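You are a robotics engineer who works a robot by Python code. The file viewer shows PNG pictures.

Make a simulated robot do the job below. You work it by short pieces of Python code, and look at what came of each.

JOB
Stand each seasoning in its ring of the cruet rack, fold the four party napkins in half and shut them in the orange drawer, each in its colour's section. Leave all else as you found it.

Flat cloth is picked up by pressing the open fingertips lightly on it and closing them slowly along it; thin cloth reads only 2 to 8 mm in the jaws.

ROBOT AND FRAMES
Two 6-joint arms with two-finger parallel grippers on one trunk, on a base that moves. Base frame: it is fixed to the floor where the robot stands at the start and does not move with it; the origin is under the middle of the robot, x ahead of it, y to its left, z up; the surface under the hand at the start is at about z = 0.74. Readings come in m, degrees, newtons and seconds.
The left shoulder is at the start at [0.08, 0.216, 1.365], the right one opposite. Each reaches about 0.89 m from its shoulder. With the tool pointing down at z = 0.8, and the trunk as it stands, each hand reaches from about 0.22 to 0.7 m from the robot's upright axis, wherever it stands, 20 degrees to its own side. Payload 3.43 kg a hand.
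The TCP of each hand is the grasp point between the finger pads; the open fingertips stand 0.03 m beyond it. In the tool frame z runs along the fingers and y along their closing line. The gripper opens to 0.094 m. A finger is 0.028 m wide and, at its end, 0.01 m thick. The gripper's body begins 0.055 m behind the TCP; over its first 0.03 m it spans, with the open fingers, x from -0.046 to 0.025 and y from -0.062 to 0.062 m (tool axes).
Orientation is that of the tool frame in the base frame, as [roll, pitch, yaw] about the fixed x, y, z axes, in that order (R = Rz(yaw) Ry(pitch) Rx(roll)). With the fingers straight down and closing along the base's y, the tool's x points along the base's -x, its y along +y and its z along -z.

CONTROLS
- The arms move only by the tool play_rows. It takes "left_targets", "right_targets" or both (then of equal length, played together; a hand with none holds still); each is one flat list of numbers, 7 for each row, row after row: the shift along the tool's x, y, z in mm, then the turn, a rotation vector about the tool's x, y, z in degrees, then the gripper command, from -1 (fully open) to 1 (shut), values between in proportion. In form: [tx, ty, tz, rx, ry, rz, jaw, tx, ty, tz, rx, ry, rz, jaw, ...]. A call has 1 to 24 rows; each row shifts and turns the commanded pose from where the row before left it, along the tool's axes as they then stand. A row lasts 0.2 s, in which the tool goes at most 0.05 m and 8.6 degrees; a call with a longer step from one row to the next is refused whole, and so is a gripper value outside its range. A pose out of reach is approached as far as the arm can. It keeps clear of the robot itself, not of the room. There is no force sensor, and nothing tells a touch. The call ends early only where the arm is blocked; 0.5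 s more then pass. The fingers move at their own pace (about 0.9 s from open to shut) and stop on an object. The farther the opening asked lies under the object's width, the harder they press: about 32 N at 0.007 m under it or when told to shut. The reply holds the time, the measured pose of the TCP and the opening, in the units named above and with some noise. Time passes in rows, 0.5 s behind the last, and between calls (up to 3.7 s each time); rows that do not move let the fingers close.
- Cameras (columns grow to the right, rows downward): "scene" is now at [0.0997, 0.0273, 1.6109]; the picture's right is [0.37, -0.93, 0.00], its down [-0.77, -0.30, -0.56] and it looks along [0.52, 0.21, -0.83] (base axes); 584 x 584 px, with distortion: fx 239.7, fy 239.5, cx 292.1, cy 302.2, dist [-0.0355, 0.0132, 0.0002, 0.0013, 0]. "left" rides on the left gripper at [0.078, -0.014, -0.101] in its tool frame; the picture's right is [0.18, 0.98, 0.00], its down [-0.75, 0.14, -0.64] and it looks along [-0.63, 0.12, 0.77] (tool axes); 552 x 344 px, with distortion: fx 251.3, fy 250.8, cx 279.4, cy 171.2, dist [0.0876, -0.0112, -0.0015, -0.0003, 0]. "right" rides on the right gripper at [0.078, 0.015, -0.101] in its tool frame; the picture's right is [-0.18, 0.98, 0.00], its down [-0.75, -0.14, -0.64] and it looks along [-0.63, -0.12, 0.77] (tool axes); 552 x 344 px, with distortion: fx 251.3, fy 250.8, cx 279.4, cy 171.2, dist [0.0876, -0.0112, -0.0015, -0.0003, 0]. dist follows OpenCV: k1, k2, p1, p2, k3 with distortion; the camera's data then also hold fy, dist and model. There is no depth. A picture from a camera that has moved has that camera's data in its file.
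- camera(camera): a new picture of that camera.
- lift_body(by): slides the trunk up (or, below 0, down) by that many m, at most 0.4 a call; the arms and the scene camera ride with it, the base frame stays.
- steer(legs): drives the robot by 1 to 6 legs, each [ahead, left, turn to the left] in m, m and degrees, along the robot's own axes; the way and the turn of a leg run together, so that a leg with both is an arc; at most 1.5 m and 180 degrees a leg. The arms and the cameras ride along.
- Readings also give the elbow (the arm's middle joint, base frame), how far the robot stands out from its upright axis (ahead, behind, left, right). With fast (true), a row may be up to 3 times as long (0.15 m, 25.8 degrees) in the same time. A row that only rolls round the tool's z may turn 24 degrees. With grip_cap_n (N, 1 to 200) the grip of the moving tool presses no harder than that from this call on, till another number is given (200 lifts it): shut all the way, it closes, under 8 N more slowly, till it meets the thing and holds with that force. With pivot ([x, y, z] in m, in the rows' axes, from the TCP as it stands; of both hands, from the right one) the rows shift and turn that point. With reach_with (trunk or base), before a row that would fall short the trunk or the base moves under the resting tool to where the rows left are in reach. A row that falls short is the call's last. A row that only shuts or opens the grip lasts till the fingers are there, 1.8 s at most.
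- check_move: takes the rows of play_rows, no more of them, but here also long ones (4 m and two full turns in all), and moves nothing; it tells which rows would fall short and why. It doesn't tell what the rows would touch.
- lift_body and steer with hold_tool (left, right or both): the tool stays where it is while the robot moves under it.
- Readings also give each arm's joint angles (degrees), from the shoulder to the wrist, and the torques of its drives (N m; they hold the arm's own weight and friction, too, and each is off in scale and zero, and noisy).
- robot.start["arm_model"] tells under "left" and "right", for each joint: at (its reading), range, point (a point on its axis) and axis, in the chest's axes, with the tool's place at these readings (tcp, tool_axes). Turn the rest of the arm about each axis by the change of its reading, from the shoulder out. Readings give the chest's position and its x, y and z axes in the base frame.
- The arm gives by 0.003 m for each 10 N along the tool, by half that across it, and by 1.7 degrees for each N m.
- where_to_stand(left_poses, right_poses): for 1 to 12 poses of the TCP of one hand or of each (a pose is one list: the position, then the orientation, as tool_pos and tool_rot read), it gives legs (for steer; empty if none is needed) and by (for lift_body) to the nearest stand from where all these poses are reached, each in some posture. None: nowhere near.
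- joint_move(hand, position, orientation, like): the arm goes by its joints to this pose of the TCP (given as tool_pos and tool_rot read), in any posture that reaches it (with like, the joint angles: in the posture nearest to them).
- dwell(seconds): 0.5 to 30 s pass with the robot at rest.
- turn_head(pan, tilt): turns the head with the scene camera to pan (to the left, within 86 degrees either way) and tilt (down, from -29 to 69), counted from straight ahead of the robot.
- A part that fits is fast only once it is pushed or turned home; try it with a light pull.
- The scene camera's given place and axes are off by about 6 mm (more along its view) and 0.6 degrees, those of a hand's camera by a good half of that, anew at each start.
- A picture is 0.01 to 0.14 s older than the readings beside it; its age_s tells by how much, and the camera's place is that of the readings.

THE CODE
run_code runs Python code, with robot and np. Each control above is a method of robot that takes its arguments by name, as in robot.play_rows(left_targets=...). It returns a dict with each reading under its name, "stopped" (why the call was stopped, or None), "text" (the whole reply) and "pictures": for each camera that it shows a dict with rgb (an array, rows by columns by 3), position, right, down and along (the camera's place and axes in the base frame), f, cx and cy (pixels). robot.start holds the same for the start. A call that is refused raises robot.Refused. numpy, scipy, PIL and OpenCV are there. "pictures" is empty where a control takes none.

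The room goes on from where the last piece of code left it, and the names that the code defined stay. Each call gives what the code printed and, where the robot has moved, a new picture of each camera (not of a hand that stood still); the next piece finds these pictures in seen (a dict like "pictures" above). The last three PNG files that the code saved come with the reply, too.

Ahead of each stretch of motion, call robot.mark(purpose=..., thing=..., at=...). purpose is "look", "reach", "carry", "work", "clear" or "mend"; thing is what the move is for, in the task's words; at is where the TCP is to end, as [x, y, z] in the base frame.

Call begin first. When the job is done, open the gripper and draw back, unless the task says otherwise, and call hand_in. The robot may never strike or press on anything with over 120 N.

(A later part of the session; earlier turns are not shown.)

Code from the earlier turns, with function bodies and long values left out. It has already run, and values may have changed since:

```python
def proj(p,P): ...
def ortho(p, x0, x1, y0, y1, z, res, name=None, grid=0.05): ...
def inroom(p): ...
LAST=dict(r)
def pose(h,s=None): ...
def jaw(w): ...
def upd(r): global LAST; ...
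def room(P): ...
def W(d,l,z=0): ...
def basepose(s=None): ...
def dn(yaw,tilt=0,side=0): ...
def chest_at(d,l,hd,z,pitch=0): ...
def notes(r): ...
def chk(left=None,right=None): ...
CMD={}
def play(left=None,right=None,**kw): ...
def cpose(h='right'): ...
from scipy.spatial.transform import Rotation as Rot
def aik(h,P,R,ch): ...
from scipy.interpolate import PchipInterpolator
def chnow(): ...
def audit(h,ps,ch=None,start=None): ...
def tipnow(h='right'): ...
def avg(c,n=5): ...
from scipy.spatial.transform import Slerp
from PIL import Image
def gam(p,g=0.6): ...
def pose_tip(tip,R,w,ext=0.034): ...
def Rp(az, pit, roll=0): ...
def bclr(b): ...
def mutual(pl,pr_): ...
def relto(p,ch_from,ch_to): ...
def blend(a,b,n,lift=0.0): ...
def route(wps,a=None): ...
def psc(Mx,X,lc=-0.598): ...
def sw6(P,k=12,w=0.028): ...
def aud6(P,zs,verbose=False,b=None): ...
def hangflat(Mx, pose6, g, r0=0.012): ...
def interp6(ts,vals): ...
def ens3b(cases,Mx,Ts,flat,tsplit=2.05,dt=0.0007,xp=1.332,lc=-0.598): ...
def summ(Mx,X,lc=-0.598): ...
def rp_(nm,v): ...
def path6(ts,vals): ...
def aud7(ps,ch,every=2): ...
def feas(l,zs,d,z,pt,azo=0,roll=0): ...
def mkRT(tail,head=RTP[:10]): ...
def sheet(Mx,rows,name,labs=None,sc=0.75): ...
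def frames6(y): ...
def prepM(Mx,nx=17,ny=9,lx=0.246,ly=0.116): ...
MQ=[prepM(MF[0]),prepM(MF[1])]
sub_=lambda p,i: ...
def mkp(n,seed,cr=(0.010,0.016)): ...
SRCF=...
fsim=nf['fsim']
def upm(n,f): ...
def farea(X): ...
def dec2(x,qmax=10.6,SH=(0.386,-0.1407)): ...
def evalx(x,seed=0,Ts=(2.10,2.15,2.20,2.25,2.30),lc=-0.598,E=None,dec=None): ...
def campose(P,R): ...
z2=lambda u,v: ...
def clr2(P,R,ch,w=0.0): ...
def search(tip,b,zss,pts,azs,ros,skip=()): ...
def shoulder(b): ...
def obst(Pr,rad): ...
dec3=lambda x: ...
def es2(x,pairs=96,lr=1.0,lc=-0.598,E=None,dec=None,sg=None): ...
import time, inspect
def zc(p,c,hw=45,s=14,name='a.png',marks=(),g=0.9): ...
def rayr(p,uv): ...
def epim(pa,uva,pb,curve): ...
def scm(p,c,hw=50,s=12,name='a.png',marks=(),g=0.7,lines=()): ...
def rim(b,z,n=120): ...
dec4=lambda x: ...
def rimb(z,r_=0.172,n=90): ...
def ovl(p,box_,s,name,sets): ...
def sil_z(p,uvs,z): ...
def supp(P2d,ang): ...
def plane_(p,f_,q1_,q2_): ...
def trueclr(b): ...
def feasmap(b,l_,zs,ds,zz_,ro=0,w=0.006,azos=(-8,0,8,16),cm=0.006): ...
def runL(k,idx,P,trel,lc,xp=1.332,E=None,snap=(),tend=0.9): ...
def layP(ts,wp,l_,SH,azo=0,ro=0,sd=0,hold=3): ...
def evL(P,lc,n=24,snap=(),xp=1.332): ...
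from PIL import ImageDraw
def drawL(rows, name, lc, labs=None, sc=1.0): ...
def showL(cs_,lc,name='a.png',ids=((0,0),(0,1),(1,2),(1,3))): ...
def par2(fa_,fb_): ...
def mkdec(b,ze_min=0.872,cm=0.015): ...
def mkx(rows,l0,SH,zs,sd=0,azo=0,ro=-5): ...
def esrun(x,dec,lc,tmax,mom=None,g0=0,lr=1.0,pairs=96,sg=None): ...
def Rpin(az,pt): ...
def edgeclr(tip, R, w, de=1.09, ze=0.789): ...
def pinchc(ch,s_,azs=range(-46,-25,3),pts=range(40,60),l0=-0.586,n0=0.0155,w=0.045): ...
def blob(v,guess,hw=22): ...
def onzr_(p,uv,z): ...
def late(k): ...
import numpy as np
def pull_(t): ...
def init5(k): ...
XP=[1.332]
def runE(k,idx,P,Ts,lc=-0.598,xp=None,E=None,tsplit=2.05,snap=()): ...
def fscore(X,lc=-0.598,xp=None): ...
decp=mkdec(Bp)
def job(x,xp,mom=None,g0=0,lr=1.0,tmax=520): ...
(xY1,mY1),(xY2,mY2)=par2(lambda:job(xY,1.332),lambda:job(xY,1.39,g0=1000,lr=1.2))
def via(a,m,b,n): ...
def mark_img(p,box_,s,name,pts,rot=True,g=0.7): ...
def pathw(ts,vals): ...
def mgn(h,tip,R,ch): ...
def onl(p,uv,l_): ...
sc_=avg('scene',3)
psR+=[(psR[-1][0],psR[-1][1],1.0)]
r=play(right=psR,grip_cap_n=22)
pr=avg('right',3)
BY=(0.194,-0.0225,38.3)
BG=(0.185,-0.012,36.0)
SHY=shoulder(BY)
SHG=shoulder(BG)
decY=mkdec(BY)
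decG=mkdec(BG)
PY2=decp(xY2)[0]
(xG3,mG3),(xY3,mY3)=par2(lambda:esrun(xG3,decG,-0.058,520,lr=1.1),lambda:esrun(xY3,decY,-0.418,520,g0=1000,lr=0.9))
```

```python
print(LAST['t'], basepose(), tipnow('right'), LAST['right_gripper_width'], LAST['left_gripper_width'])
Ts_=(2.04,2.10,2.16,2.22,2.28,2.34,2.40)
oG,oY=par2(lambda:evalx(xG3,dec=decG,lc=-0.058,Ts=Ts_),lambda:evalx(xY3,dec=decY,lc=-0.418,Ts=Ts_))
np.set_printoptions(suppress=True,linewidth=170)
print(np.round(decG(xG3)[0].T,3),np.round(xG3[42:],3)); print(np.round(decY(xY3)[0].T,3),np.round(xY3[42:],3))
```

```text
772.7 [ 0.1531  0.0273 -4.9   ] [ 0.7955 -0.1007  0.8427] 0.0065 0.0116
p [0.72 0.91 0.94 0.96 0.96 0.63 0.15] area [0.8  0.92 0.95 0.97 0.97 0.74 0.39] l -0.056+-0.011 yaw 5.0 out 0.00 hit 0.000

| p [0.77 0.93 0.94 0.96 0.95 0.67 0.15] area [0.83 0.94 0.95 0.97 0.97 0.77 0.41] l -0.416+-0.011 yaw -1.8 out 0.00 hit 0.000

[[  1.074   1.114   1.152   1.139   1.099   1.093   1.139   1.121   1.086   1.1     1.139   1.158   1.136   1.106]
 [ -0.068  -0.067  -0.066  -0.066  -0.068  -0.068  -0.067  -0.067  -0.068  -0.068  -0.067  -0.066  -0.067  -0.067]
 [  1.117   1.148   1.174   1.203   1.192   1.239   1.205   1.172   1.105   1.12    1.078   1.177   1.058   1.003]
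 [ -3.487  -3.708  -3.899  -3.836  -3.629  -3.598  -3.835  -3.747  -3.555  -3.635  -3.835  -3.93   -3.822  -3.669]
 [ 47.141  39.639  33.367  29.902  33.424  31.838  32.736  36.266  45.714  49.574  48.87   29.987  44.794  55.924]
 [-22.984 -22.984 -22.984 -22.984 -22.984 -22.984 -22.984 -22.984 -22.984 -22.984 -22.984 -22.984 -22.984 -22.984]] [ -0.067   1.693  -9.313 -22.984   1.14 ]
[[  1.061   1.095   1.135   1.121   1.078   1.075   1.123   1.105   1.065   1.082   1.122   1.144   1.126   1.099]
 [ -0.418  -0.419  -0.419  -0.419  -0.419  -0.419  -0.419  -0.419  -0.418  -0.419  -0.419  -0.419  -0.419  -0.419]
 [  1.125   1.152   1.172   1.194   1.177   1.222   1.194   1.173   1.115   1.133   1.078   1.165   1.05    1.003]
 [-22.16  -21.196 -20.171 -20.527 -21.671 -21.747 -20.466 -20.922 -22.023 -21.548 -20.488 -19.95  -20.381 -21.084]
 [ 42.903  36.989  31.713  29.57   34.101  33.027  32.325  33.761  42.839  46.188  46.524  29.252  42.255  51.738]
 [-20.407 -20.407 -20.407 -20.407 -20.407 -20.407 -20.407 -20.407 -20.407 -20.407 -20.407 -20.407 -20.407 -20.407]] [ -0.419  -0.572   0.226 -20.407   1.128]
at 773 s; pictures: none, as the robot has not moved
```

```python
def spl(ts,ps,n0=0):
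    sl_=Slerp(ts,Rot.from_matrix([p[1] for p in ps])); f=PchipInterpolator(ts,np.array([p[0]+0.03*p[1][:,2] for p in ps])); o=[]
    for i in range(1,int(ts[-1])+1):
        R=sl_(i).as_matrix(); o.append((f(i)-0.03*R[:,2],R,ps[-1][2]))
    return o
Lc=(*cpose('left'),float(jaw(0.03)))
psL=[Lc,Lc]+spl([0,3,8,16],[Lc,pose_tip((0.79,-0.083,0.925),dn(79,-28,-12),0.03,0.03),pose_tip((0.765,0.06,0.975),dn(77,-22,-28),0.03,0.03),pose_tip((0.72,0.22,0.985),dn(75,-14,-38),0.03,0.03)])
Rc_=(*cpose('right'),1.0); Rhold=pose_tip((0.93,-0.06,1.12),Rp(0,34,-18),0,0.03)
psR=[Rc_]*6+spl([0,5,11,18],[Rc_,pose_tip((0.792,-0.07,0.925),dn(82,44,-18),0,0.03),pose_tip((0.80,-0.025,1.045),dn(86,26,-42),0,0.03),Rhold])
psL+=[psL[-1]]*(len(psR)-len(psL)); ql=audit('left',psL); qr=audit('right',psR); print(np.round([mutual(a,b) for a,b in zip(psL,psR)],3)); print(np.round(qr[6::3]))
for b_ in (basepose(),(0.13,0.02,12),(0.15,0.005,26),BG):
    for zs in (1.27,1.14): q,m=aik('right',Rhold[0],Rhold[1],chest_at(*b_,zs)); print(np.round(b_,3),zs,np.round(q),round(m.min(),1),end=' | ')
    print()
route([(0.135,0.015,14),BG]); print(room(relto(psL[-1],chest_at(*basepose(),1.27),chest_at(*BG,1.14))[0]))
```

```text
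left 24 rows; step 0.036 m 3.4 deg; margin (4.0, 'q6', 15) end q [  17.   16.    0.  126.   32. -111.   77.]
right 24 rows; step 0.029 m 5.1 deg; margin (10.2, 'q4', 5) end q [-20.  47.   0.  88. -12. -80. -98.]
[0.014 0.014 0.028 0.039 0.042 0.057 0.074 0.096 0.117 0.131 0.14  0.145 0.144 0.143 0.144 0.148 0.154 0.163 0.163 0.168 0.175 0.187 0.204 0.225]
[[  4.  32.   0.  66.  55. -90. -85.]
 [ -0.  29.   0.  84.  46. -93. -81.]
 [ -6.  28.   0.  98.  35. -94. -78.]
 [-13.  30.   0. 108.  21. -95. -77.]
 [-19.  34.   0. 109.   6. -95. -82.]
 [-20.  42.   0.  99.  -6. -89. -92.]]
[ 0.153  0.027 -4.9  ] 1.27 [-19.  47.   0.  89. -12. -81. -98.] 34.2 | [ 0.153  0.027 -4.9  ] 1.14 [ -19.   62.    0.   86.  -12.  -93. -100.] 22.4 | 
[ 0.13  0.02 12.  ] 1.27 [  -1.   42.    0.  100.  -11.  -86. -100.] 28.5 | [ 0.13  0.02 12.  ] 1.14 [  -1.   58.    0.   97.  -11.  -99. -102.] 15.6 | 
[ 0.15   0.005 26.   ] 1.27 [  13.   35.    0.  115.  -10.  -95. -102.] 20.4 | [ 0.15   0.005 26.   ] 1.14 [  13.   53.    0.  112.  -11. -110. -105.] 5.4 | 
[ 0.185 -0.012 36.   ] 1.27 [  23.   29.    0.  128.  -11. -102. -103.] 13.3 | [ 0.185 -0.012 36.   ] 1.14 [  23.   50.    0.  125.  -12. -119. -107.] -4.1 | 
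{'legN': 0.075, 'legN2': 0.107, 'red': 0.033, 'legN3': 0.052, 'red2': 0.048, 'red3': 0.078} nut centre 0.846
[0.468  0.5035 0.8779]
at 773 s; pictures: none, as the robot has not moved
```

```python
robot.mark(purpose='carry',thing='green napkin',at=[float(v) for v in pose_tip((1.074,-0.068,1.117),Rp(-3.5,47,-23),0,0.03)[0]])
r=play(left=psL,right=psR); print(r['bad'],tipnow('right'),r['right_gripper_width'],tipnow('left'),r['t'])
pr=avg('right',3); sc_=avg('scene',3); fR=mark_img(pr,(100,60,552,344),2.8,'b.png',[],g=0.8); fC=mark_img(sc_,(215,170,365,320),8,'c.png',[],rot=False,g=0.8)
for w_ in ([(0.125,0.028,14),BG],[(0.12,0.03,10),(0.15,0.012,28),BG]): route(w_)
```

```text
False [ 0.9302 -0.0617  1.1196] 0.0065 [0.7215 0.2179 0.9827] 778.5
{'legN': 0.075, 'legN2': 0.107, 'red': 0.036, 'legN3': 0.052, 'red2': 0.048, 'red3': 0.082} nut centre 0.846
{'legN': 0.075, 'legN2': 0.107, 'red': 0.037, 'legN3': 0.052, 'red2': 0.048, 'red3': 0.083} nut centre 0.846
at 779 s; pictures: scene, right, left, b.png, c.png
```

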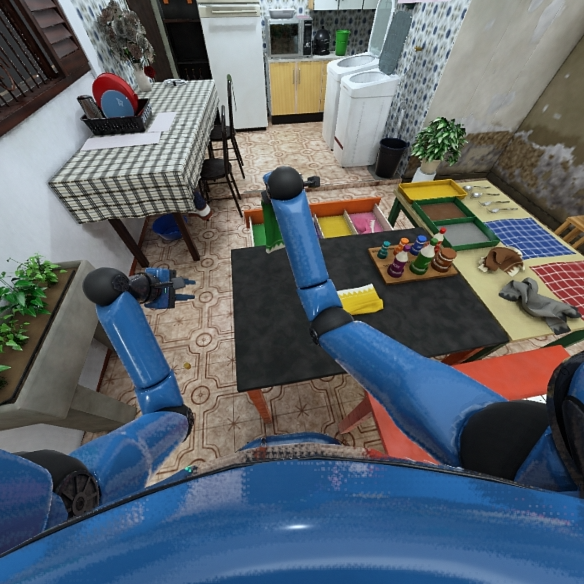

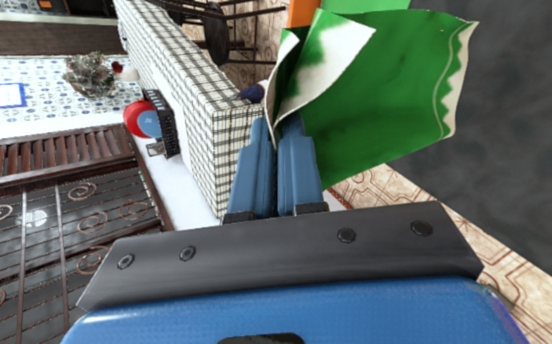

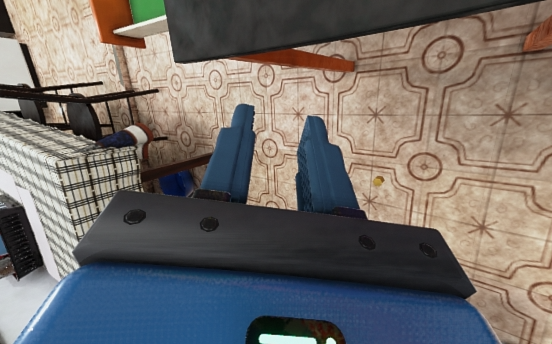

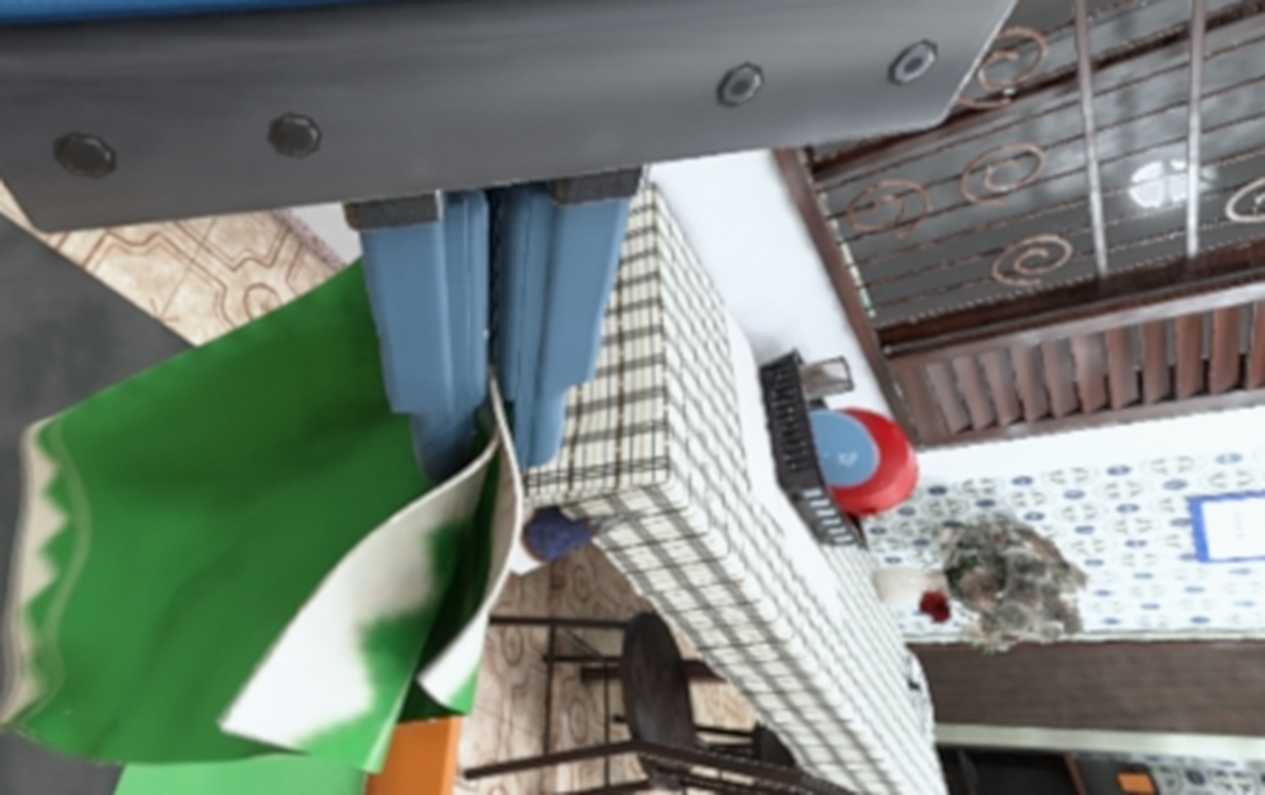

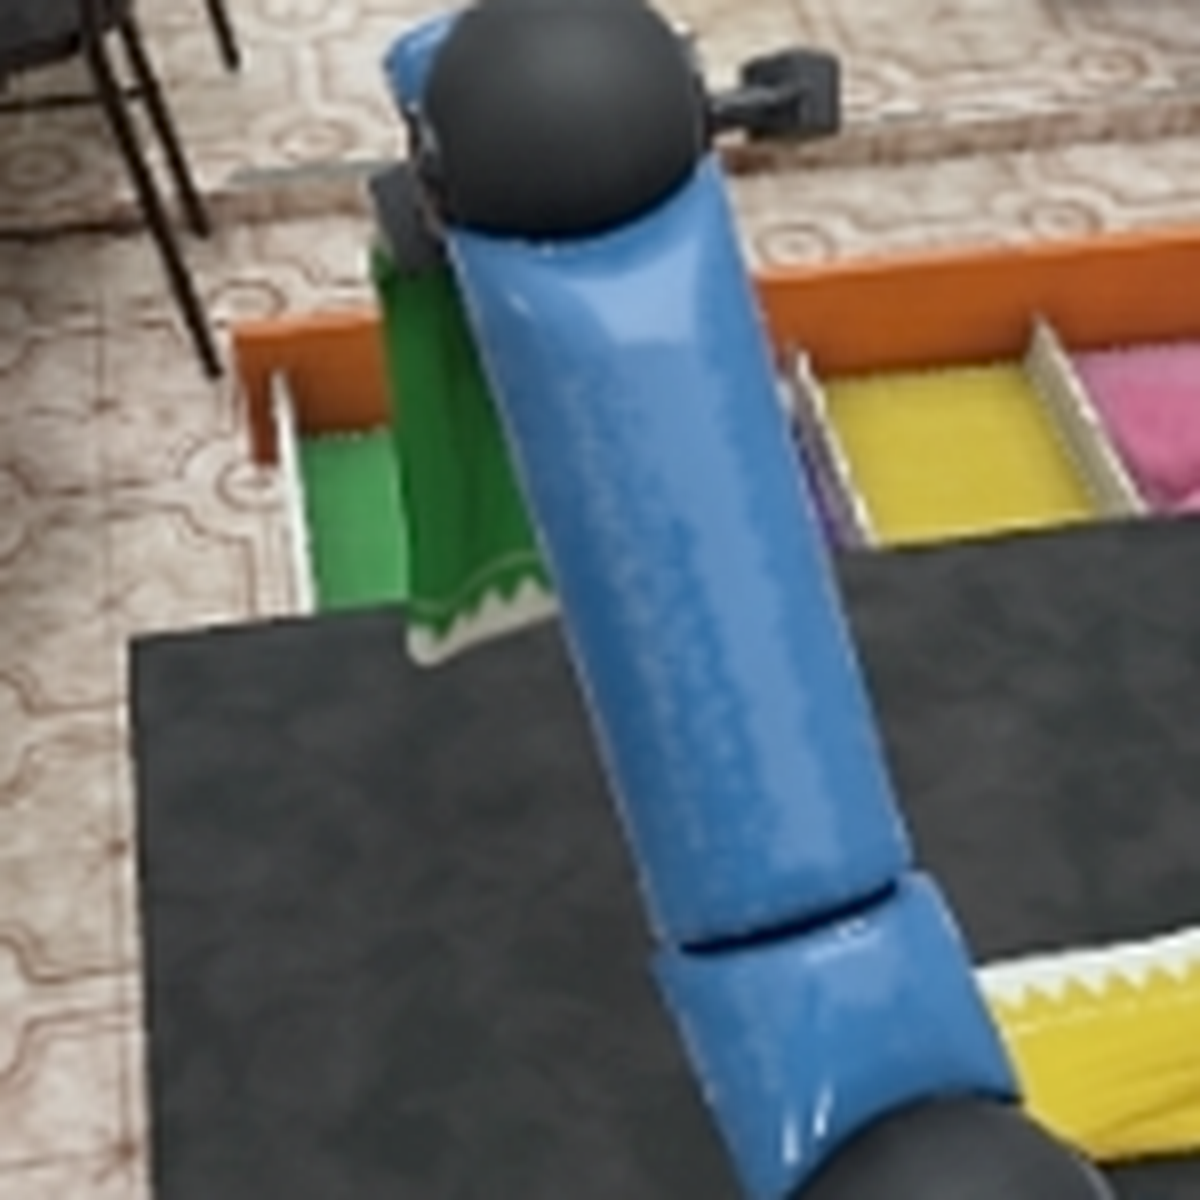

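```python
GH0=(pr,sc_)
r=robot.steer(legs=route([(0.125,0.028,14),BG]),hold_tool='right'); CMD.clear(); upd(r); print(r['stopped'],notes(r),basepose(),tipnow('right'),r['right_gripper_width'],tipnow('left'),r['chest position'],r['t'])
if not r['stopped']:
    PG=decG(xG3)[0]; p_=pose_tip(tuple(PG[0,:3]),Rp(*PG[0,3:]),0,0.03); ps=blend((*pose('right'),1.0),p_,8); audit('right',ps)
    r=play(right=ps); print(r['bad'],tipnow('right'))
    r=robot.lift_body(by=xG3[46]-chnow()[0][2],hold_tool='right'); CMD.clear(); upd(r); print(r['stopped'],notes(r),tipnow('right'),r['chest position'],r['right_gripper_width'],r['t'])
    r=robot.turn_head(pan=-40,tilt=38); upd(r)
    pr=avg('right',3); sc_=avg('scene',3); fR=mark_img(pr,(100,60,552,344),2.8,'b.png',[],g=0.8)
```

```text
{'legN': 0.075, 'legN2': 0.107, 'red': 0.036, 'legN3': 0.052, 'red2': 0.048, 'red3': 0.082} nut centre 0.846
None [] [ 0.1855 -0.015  36.3   ] [ 0.9308 -0.0626  1.1191] 0.0065 [0.4883 0.5036 0.9836] [0.1658, 0.0842, 1.273] 787.8
right 8 rows; step 0.023 m 2.1 deg; margin (14.0, 'q6', 0) end q [  28.   51.    0.   87.   -8.  -96. -105.]
False [ 1.0741 -0.0684  1.117 ]
None [] [ 1.0741 -0.0685  1.1174] [0.1653, 0.0834, 1.1405] 0.0065 792.9
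at 794 s; pictures: scene, right, left, b.png
```

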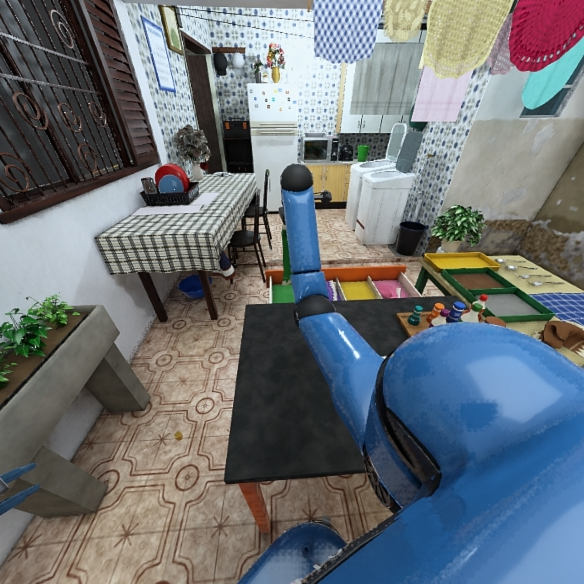

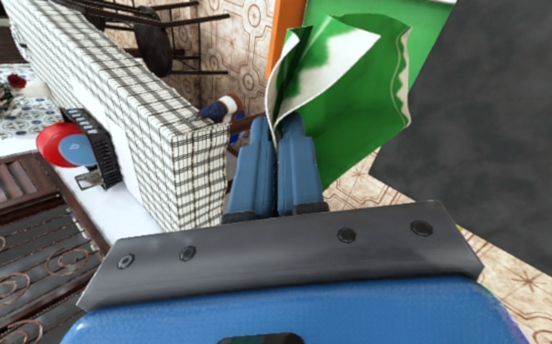

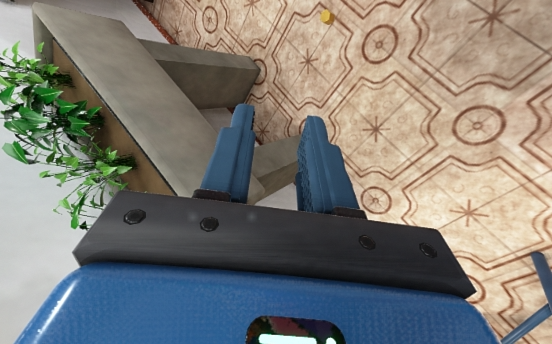

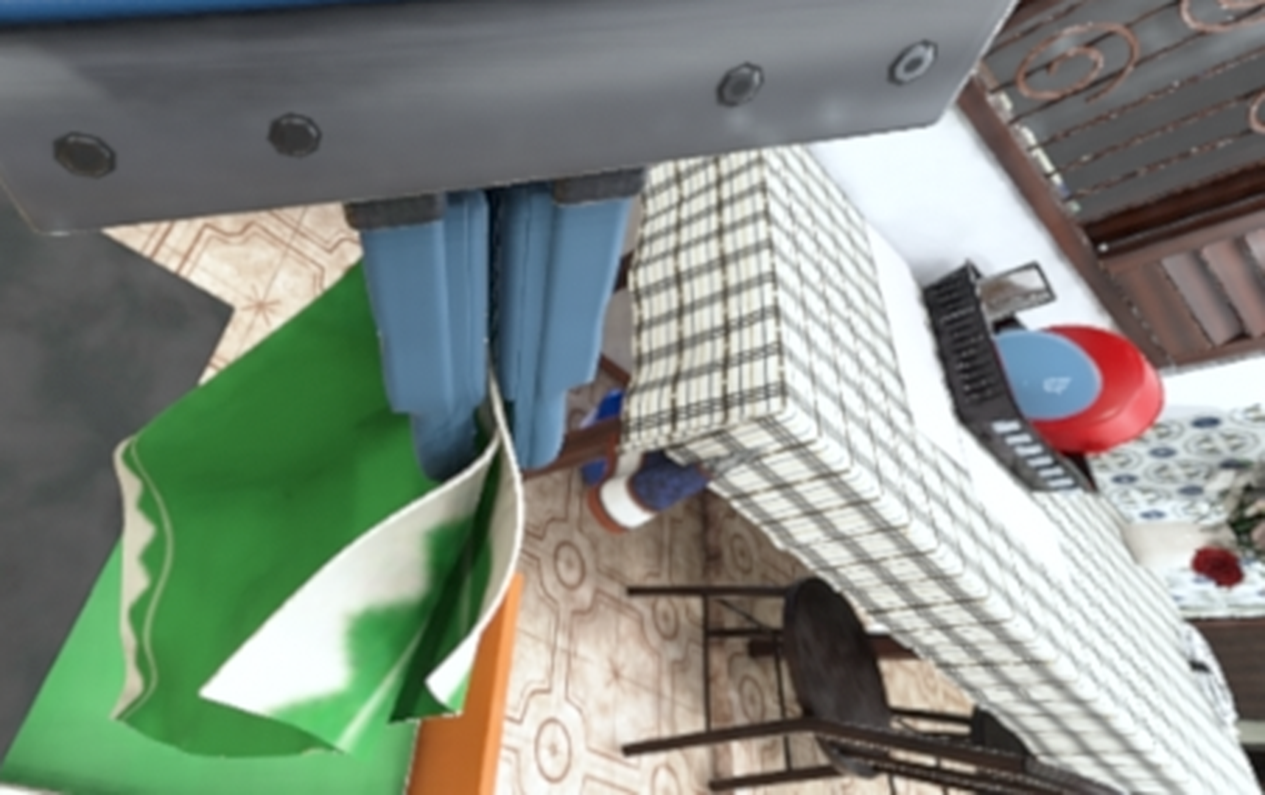

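```python
GH1=pr; fR1=fR
def mkp2(n,seed,cr,ga=(-32,-6),gx=(0.022,0.038),gy=(0.044,0.062)):
    p=mkp(n,seed,cr); r_=np.random.default_rng(seed+77); p['ga']=r_.uniform(*ga,n); p['gx']=r_.uniform(*gx,n); p['gy']=r_.uniform(*gy,n); return p
def hang(k,p,pose6,T=2.2):
    n=len(p['c']); P=np.tile(pose6,(n,2,1)); a=fsim(MQ[k],k,P,p,0,1.0,ramp=0.7,kx=7.0,coll=False); X,V,y,yd=a['st']
    return fsim(MQ[k],k,P,p,0,T-1.0,st=(X,V,y,yd),kx=5.0,coll=False)['st'][0]
def fitens(k,pose6,pic,obs,cr,n=700,keepn=100,seed=5,**kw):
    p=mkp2(n,seed+k,cr,**kw); X=hang(k,p,pose6); e=np.zeros(n)
    for (i,j),uv,w_ in obs:
        Q=np.nan_to_num(X[i*9+j].T); U=np.array(proj(pic,np.array([W(*q) for q in Q]))).reshape(-1,2); e+=w_*((U-np.array(uv))**2).sum(1)
    e=np.sqrt(e/sum(o[2] for o in obs)); o=np.argsort(e)[:keepn]; p2=sub_(p,o)
    print('err px',np.round(e[o[[0,keepn//2,-1]]],1),{q:np.round(np.percentile(p2[q],[10,50,90]),4).tolist() for q in ('c','ga','gx','gy')})
    return p2,X[:,:,o],np.array(pose6)
obs_=[((16,8),fR1(125,440),1),((16,0),fR1(115,718),1),((16,4),fR1(122,590),0.5),((0,0),fR1(300,690),0.15),((8,0),fR1(250,755),0.2)]
t0_=time.time(); ENSG=par2(lambda:fitens(0,PG[0],GH1,obs_,(0.011,0.026)),lambda:fitens(1,PG[0],GH1,obs_,(0.011,0.026))); print(time.time()-t0_)
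def ovm(pic,box_,s,name,Xs):
    im=Image.fromarray(gam(pic,0.8)['rgb']).rotate(180).crop(box_).resize((int((box_[2]-box_[0])*s),int((box_[3]-box_[1])*s)),Image.LANCZOS); dr_=ImageDraw.Draw(im)
    for X,c_ in Xs:
        U=np.array(proj(pic,np.array([W(*q) for q in X]))).reshape(17,9,2); U=(np.array([551,343])-U-box_[:2]+0.5)*s
        for e_ in (U[0],U[-1],U[:,0],U[:,-1]): dr_.line([tuple(q) for q in e_],fill=c_,width=2)
    im.save(name)
ovm(GH1,(100,120,400,344),4,'a.png',[(ENSG[0][1][:,:,0],'red'),(ENSG[0][1][:,:,40],'orange'),(ENSG[1][1][:,:,0],'cyan'),(ENSG[1][1][:,:,40],'blue')])
oG,_=par2(lambda:evalx(xG3,dec=decG,lc=-0.058,Ts=Ts_,E=ENSG),lambda:aud6(PG,None,verbose=True))
```

```text
<string>:43: RuntimeWarning: divide by zero encountered in divide
<string>:43: RuntimeWarning: invalid value encountered in multiply
<string>:29: RuntimeWarning: overflow encountered in multiply
<string>:29: RuntimeWarning: invalid value encountered in multiply
<string>:43: RuntimeWarning: divide by zero encountered in divide
<string>:43: RuntimeWarning: invalid value encountered in multiply
err px [13.9 22.3 25.9] {'c': [0.0134, 0.0151, 0.0173], 'ga': [-28.4075, -20.9844, -10.1367], 'gx': [0.0249, 0.0308, 0.0368], 'gy': [0.0455, 0.0532, 0.0589]}

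| err px [14.5 24.4 27.5] {'c': [0.0131, 0.0157, 0.0176], 'ga': [-23.8738, -16.2, -8.2056], 'gx': [0.0238, 0.0304, 0.0369], 'gy': [0.0457, 0.0543, 0.0597]}

26.567490577697754
p [0.53 0.54 0.54 0.52 0.5  0.34 0.17] area [0.73 0.8  0.8  0.8  0.76 0.63 0.42] l -0.053+-0.049 yaw 10.8 out 0.39 hit 0.000

| l -0.066 zs None: margin 8.4@0 steps [10.5 10.6  5.   9.7  5.1 10.8  5.2  9.5 10.1 10.6 10.6  7.9  8.1] arm 0.169 table hand 0.197 table
[[  27.6   67.5    0.    81.5   -8.6 -106.6 -106.5]
 [  27.6   70.6    0.    75.2   -9.6  -96.  -106. ]
 [  27.6   74.2    0.    67.1  -10.5  -85.4 -105.2]
 [  27.3   74.1    0.    72.2  -11.1  -86.8 -105.9]
 [  27.1   70.8    0.    81.8  -10.8  -96.5 -107.1]
 [  26.9   75.8    0.    79.9  -11.1  -98.1 -107.6]
 [  27.5   76.3    0.    69.1  -10.6  -88.8 -105.9]
 [  27.5   72.3    0.    74.3  -10.1  -93.5 -106.1]
 [  27.6   66.2    0.    80.5   -8.7 -102.9 -106.2]
 [  28.    72.6    0.    70.4   -7.9 -103.  -105.7]
 [  28.4   72.1    0.    60.9   -7.7  -92.5 -104.4]
 [  27.6   73.     0.    68.1  -11.   -81.9 -105. ]
 [  28.1   66.1    0.    68.3   -8.5  -89.8 -104.4]
 [  28.5   63.9    0.    67.6   -6.4  -97.9 -104.4]]
[ 8.4 19.  18.8 23.9 18.5 16.9 20.8 21.5 12.1 12.  12.6 19.8 20.  17.1]
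at 794 s; pictures: a.png
```

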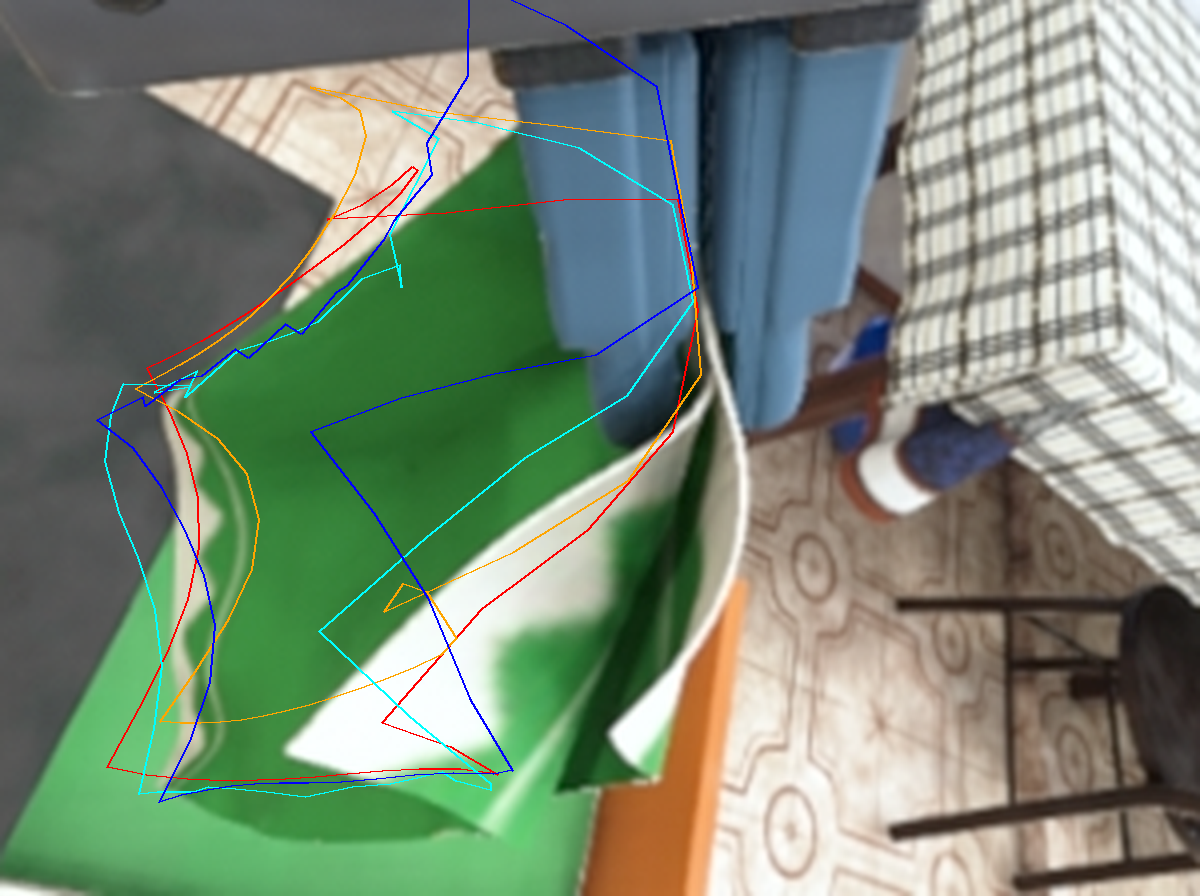

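```python
fsim3=fsim; nf1={}; exec(SRCF.replace('sub=3;','sub=1;').replace('dt=0.0012','dt=0.0011').replace('pen/h*0.3','pen/h*0.1'),nf1); fsim=nf1['fsim']
_mk2=mkp2
def mkp2(n,seed,cr,**kw):
    p=_mk2(n,seed,cr,**kw); p['bd']=np.minimum(p['bd'],0.0028*(0.022/p['c'])**3); return p
obs_=[((16,8),fR1(125,440),1),((16,0),fR1(115,718),1),((16,4),fR1(122,590),0.5),((0,0),fR1(300,690),0.1),((8,0),fR1(260,755),0.3),((6,8),fR1(330,285),0.3)]
t0_=time.time(); ENSG=par2(lambda:fitens(0,PG[0],GH1,obs_,(0.013,0.026),n=800,keepn=60),lambda:fitens(1,PG[0],GH1,obs_,(0.013,0.026),n=800,keepn=60)); print(time.time()-t0_)
ovm(GH1,(100,120,400,344),4,'a.png',[(ENSG[0][1][:,:,0],'red'),(ENSG[0][1][:,:,30],'orange'),(ENSG[1][1][:,:,0],'cyan'),(ENSG[1][1][:,:,30],'blue')])
oG=evalx(xG3,dec=decG,lc=-0.058,Ts=Ts_,E=ENSG); print(time.time()-t0_)
```

```text
err px [10.9 14.6 15.2] {'c': [0.0181, 0.0222, 0.0252], 'ga': [-22.3195, -19.4254, -16.9096], 'gx': [0.0245, 0.0306, 0.0374], 'gy': [0.0489, 0.0552, 0.0606]}

| err px [ 8.2 13.1 14.5] {'c': [0.0201, 0.0232, 0.0256], 'ga': [-18.0435, -13.695, -8.7588], 'gx': [0.0239, 0.0304, 0.0354], 'gy': [0.0553, 0.0581, 0.0603]}

46.758281230926514
p [0.87 0.96 0.91 0.92 0.85 0.67 0.27] area [0.93 1.   0.98 0.98 0.97 0.9  0.6 ] l -0.051+-0.014 yaw 9.3 out 0.11 hit 0.000
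92.15168976783752
at 794 s; pictures: a.png
```

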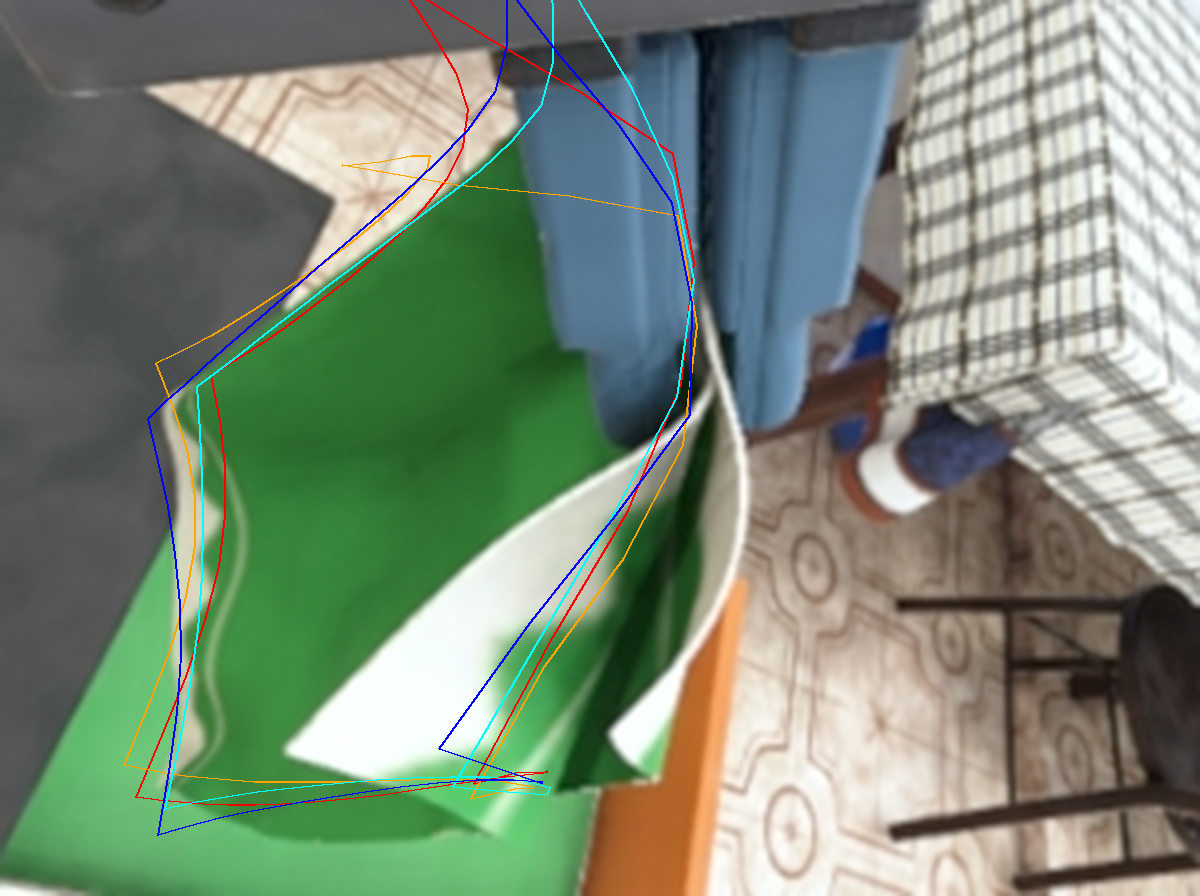

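```python
def var(x,dl=0,dsd=0,daz=0,dro=0):
    y=x.copy(); y[42]+=dl; y[43]+=dsd; y[44]+=daz; y[45]+=dro; return y
EG=[(sub_(e[0],np.arange(40)),e[1][:,:,:40],e[2]) for e in ENSG]; Ts5=(2.08,2.15,2.22,2.29,2.34)
def ev2(x,dec=None,lc=-0.058,E=None):
    o=evalx(x,dec=dec or decG,lc=lc,Ts=Ts5,E=E or EG); print('   yaw by T',np.round(np.median(o[...,3],0),1),'l by T',np.round(o[...,2].mean(0),3),'yaw sd %.1f'%o[:,:4,3].std()); return o
par2(lambda:[ev2(var(xG3,0,-5,0,0)),ev2(var(xG3,0,0,-5,0)),ev2(var(xG3,0,0,0,6))],lambda:[ev2(var(xG3,0.002,-4,-2,3)),ev2(var(xG3,0.004,-2,0,10)),ev2(xG3)]);
```

```text
p [0.98 0.93 0.96 0.92 0.71] area [0.99 0.99 0.99 0.98 0.9 ] l -0.058+-0.014 yaw 6.6 out 0.07 hit 0.000
   yaw by T [ 5.6  5.3  4.1  8.2 19.5] l by T [-0.068 -0.06  -0.056 -0.053 -0.053] yaw sd 6.4
p [0.98 0.96 0.97 0.92 0.82] area [1.   0.99 1.   0.99 0.93] l -0.053+-0.011 yaw 5.8 out 0.04 hit 0.000
   yaw by T [ 6.   5.5  4.8  6.5 13.7] l by T [-0.057 -0.053 -0.051 -0.051 -0.052] yaw sd 6.3
p [0.98 0.95 0.93 0.85 0.74] area [0.99 0.99 0.98 0.97 0.9 ] l -0.051+-0.013 yaw 8.7 out 0.09 hit 0.000
   yaw by T [ 8.2  7.5  6.7 10.1 20.1] l by T [-0.058 -0.052 -0.049 -0.047 -0.049] yaw sd 6.7

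| p [0.99 0.96 0.96 0.93 0.77] area [1.   0.99 0.99 0.98 0.91] l -0.056+-0.013 yaw 5.9 out 0.05 hit 0.000
   yaw by T [ 5.6  5.   3.6  7.8 15.9] l by T [-0.065 -0.058 -0.054 -0.052 -0.051] yaw sd 6.3
p [0.98 0.96 0.96 0.84 0.67] area [0.99 0.99 0.98 0.97 0.9 ] l -0.051+-0.013 yaw 7.5 out 0.10 hit 0.000
   yaw by T [ 6.6  6.6  4.9  9.  21.2] l by T [-0.06  -0.054 -0.049 -0.046 -0.046] yaw sd 6.9
p [0.97 0.93 0.92 0.81 0.67] area [0.99 0.98 0.98 0.97 0.9 ] l -0.050+-0.014 yaw 8.7 out 0.12 hit 0.000
   yaw by T [ 8.3  7.8  6.5  9.  19.7] l by T [-0.057 -0.05  -0.048 -0.046 -0.048] yaw sd 7.0
at 794 s; pictures: none, as the robot has not moved
```

```python
xG4=var(xG3,0.0,-1,-5,0); PG=decG(xG4)[0]; qs=aud6(PG,None)
sw=sw6(np.vstack([PG,PG[-1:]])); print([round(p[2],2) for p in sw])
r=play(right=blend((*cpose('right'),1.0),sw[0],3)); upd(robot.dwell(seconds=1.5)); print(tipnow('right'),LAST['right_gripper_width'],LAST['chest position'])
print(chk(right=sw[1:]))
```

```text
l -0.067 zs None: margin 8.5@0 steps [10.5 10.6  5.1  9.9  5.  11.   5.3  9.5 10.1 10.6 10.5  8.   8.1] arm 0.172 table hand 0.197 table
[1.0, 1.0, 1.0, 1.0, 1.0, 1.0, 1.0, 1.0, 1.0, 1.0, 1.0, 1.0, 0.41, 1.0, 1.0]
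[ 1.0744 -0.0664  1.1163] 0.0065 [0.1652, 0.0833, 1.1409]
every row is in reach
at 797 s; pictures: scene, right
```

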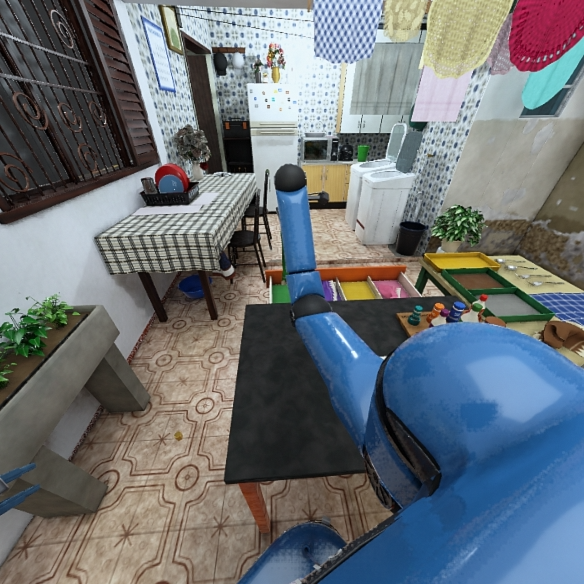

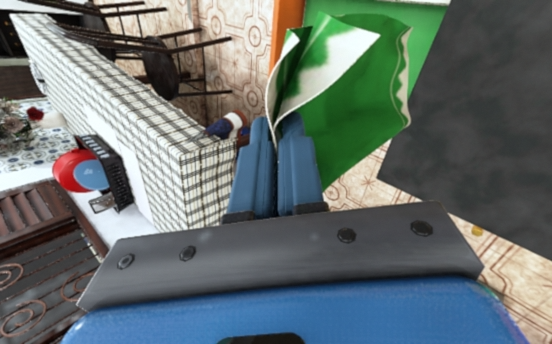

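```python
PG=decG(xG4,qmax=10.35)[0]; qs=aud6(PG,None); assert np.abs(np.diff(qs,axis=0)).max()<10.8
sw=sw6(np.vstack([PG,PG[-1:]])); t_a=LAST['t']
robot.mark(purpose='carry',thing='green napkin (swing it into its section)',at=[float(v) for v in sw[12][0]])
r=play(right=sw[1:],fast=True); print(r['bad'],r['t']-t_a,tipnow('right'),r['right_gripper_width'],r['chest position'])
pr=avg('right',3); sc_=avg('scene',3); fR=mark_img(pr,(0,60,552,344),2.5,'b.png',[],g=0.8)
```

```text
l -0.067 zs None: margin 8.5@0 steps [10.4 10.3  5.1  9.9  5.  10.7  5.1  9.5 10.1 10.3 10.3  7.5  8.1] arm 0.172 table hand 0.197 table
False 3.7999999999999545 [ 1.1064 -0.0632  1.0043] 0.0001 [0.1649, 0.0833, 1.141]
at 800 s; pictures: scene, right, b.png
```

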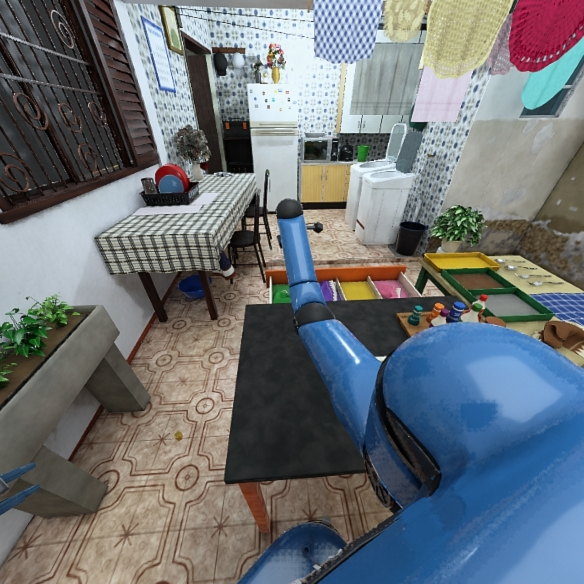

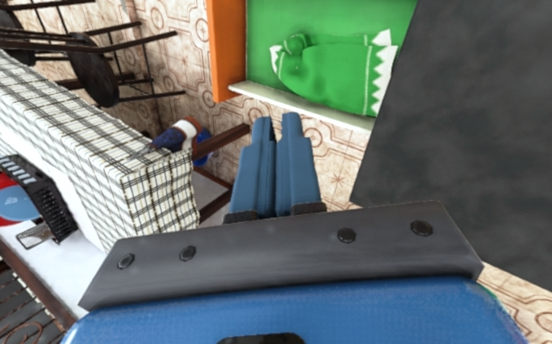

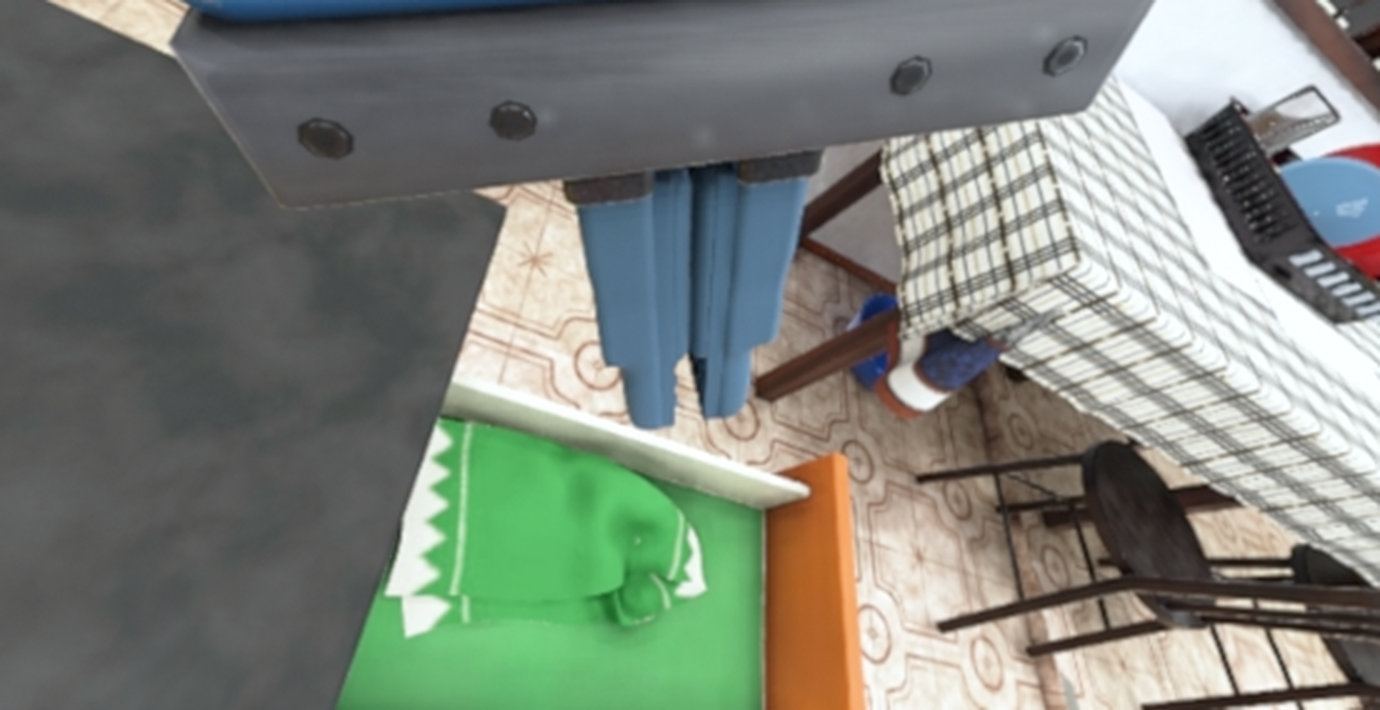

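```python
pr=avg('right',6); GRN=pr; fR=mark_img(pr,(140,200,320,330),7.5,'b.png',[],g=1.1)
ortho(inroom(gam(pr,1.1)),1.08,1.43,-0.17,0.06,0.676,0.0003,'a.png',0.02); print(room(pr['position']),LAST['right_gripper_width'])
fC=mark_img(sc_,(255,255,425,315),8,'c.png',[],rot=False,g=0.9)
```

```text
[ 1.0355 -0.1339  1.1246] 0.0001
at 800 s; pictures: b.png, a.png, c.png
```

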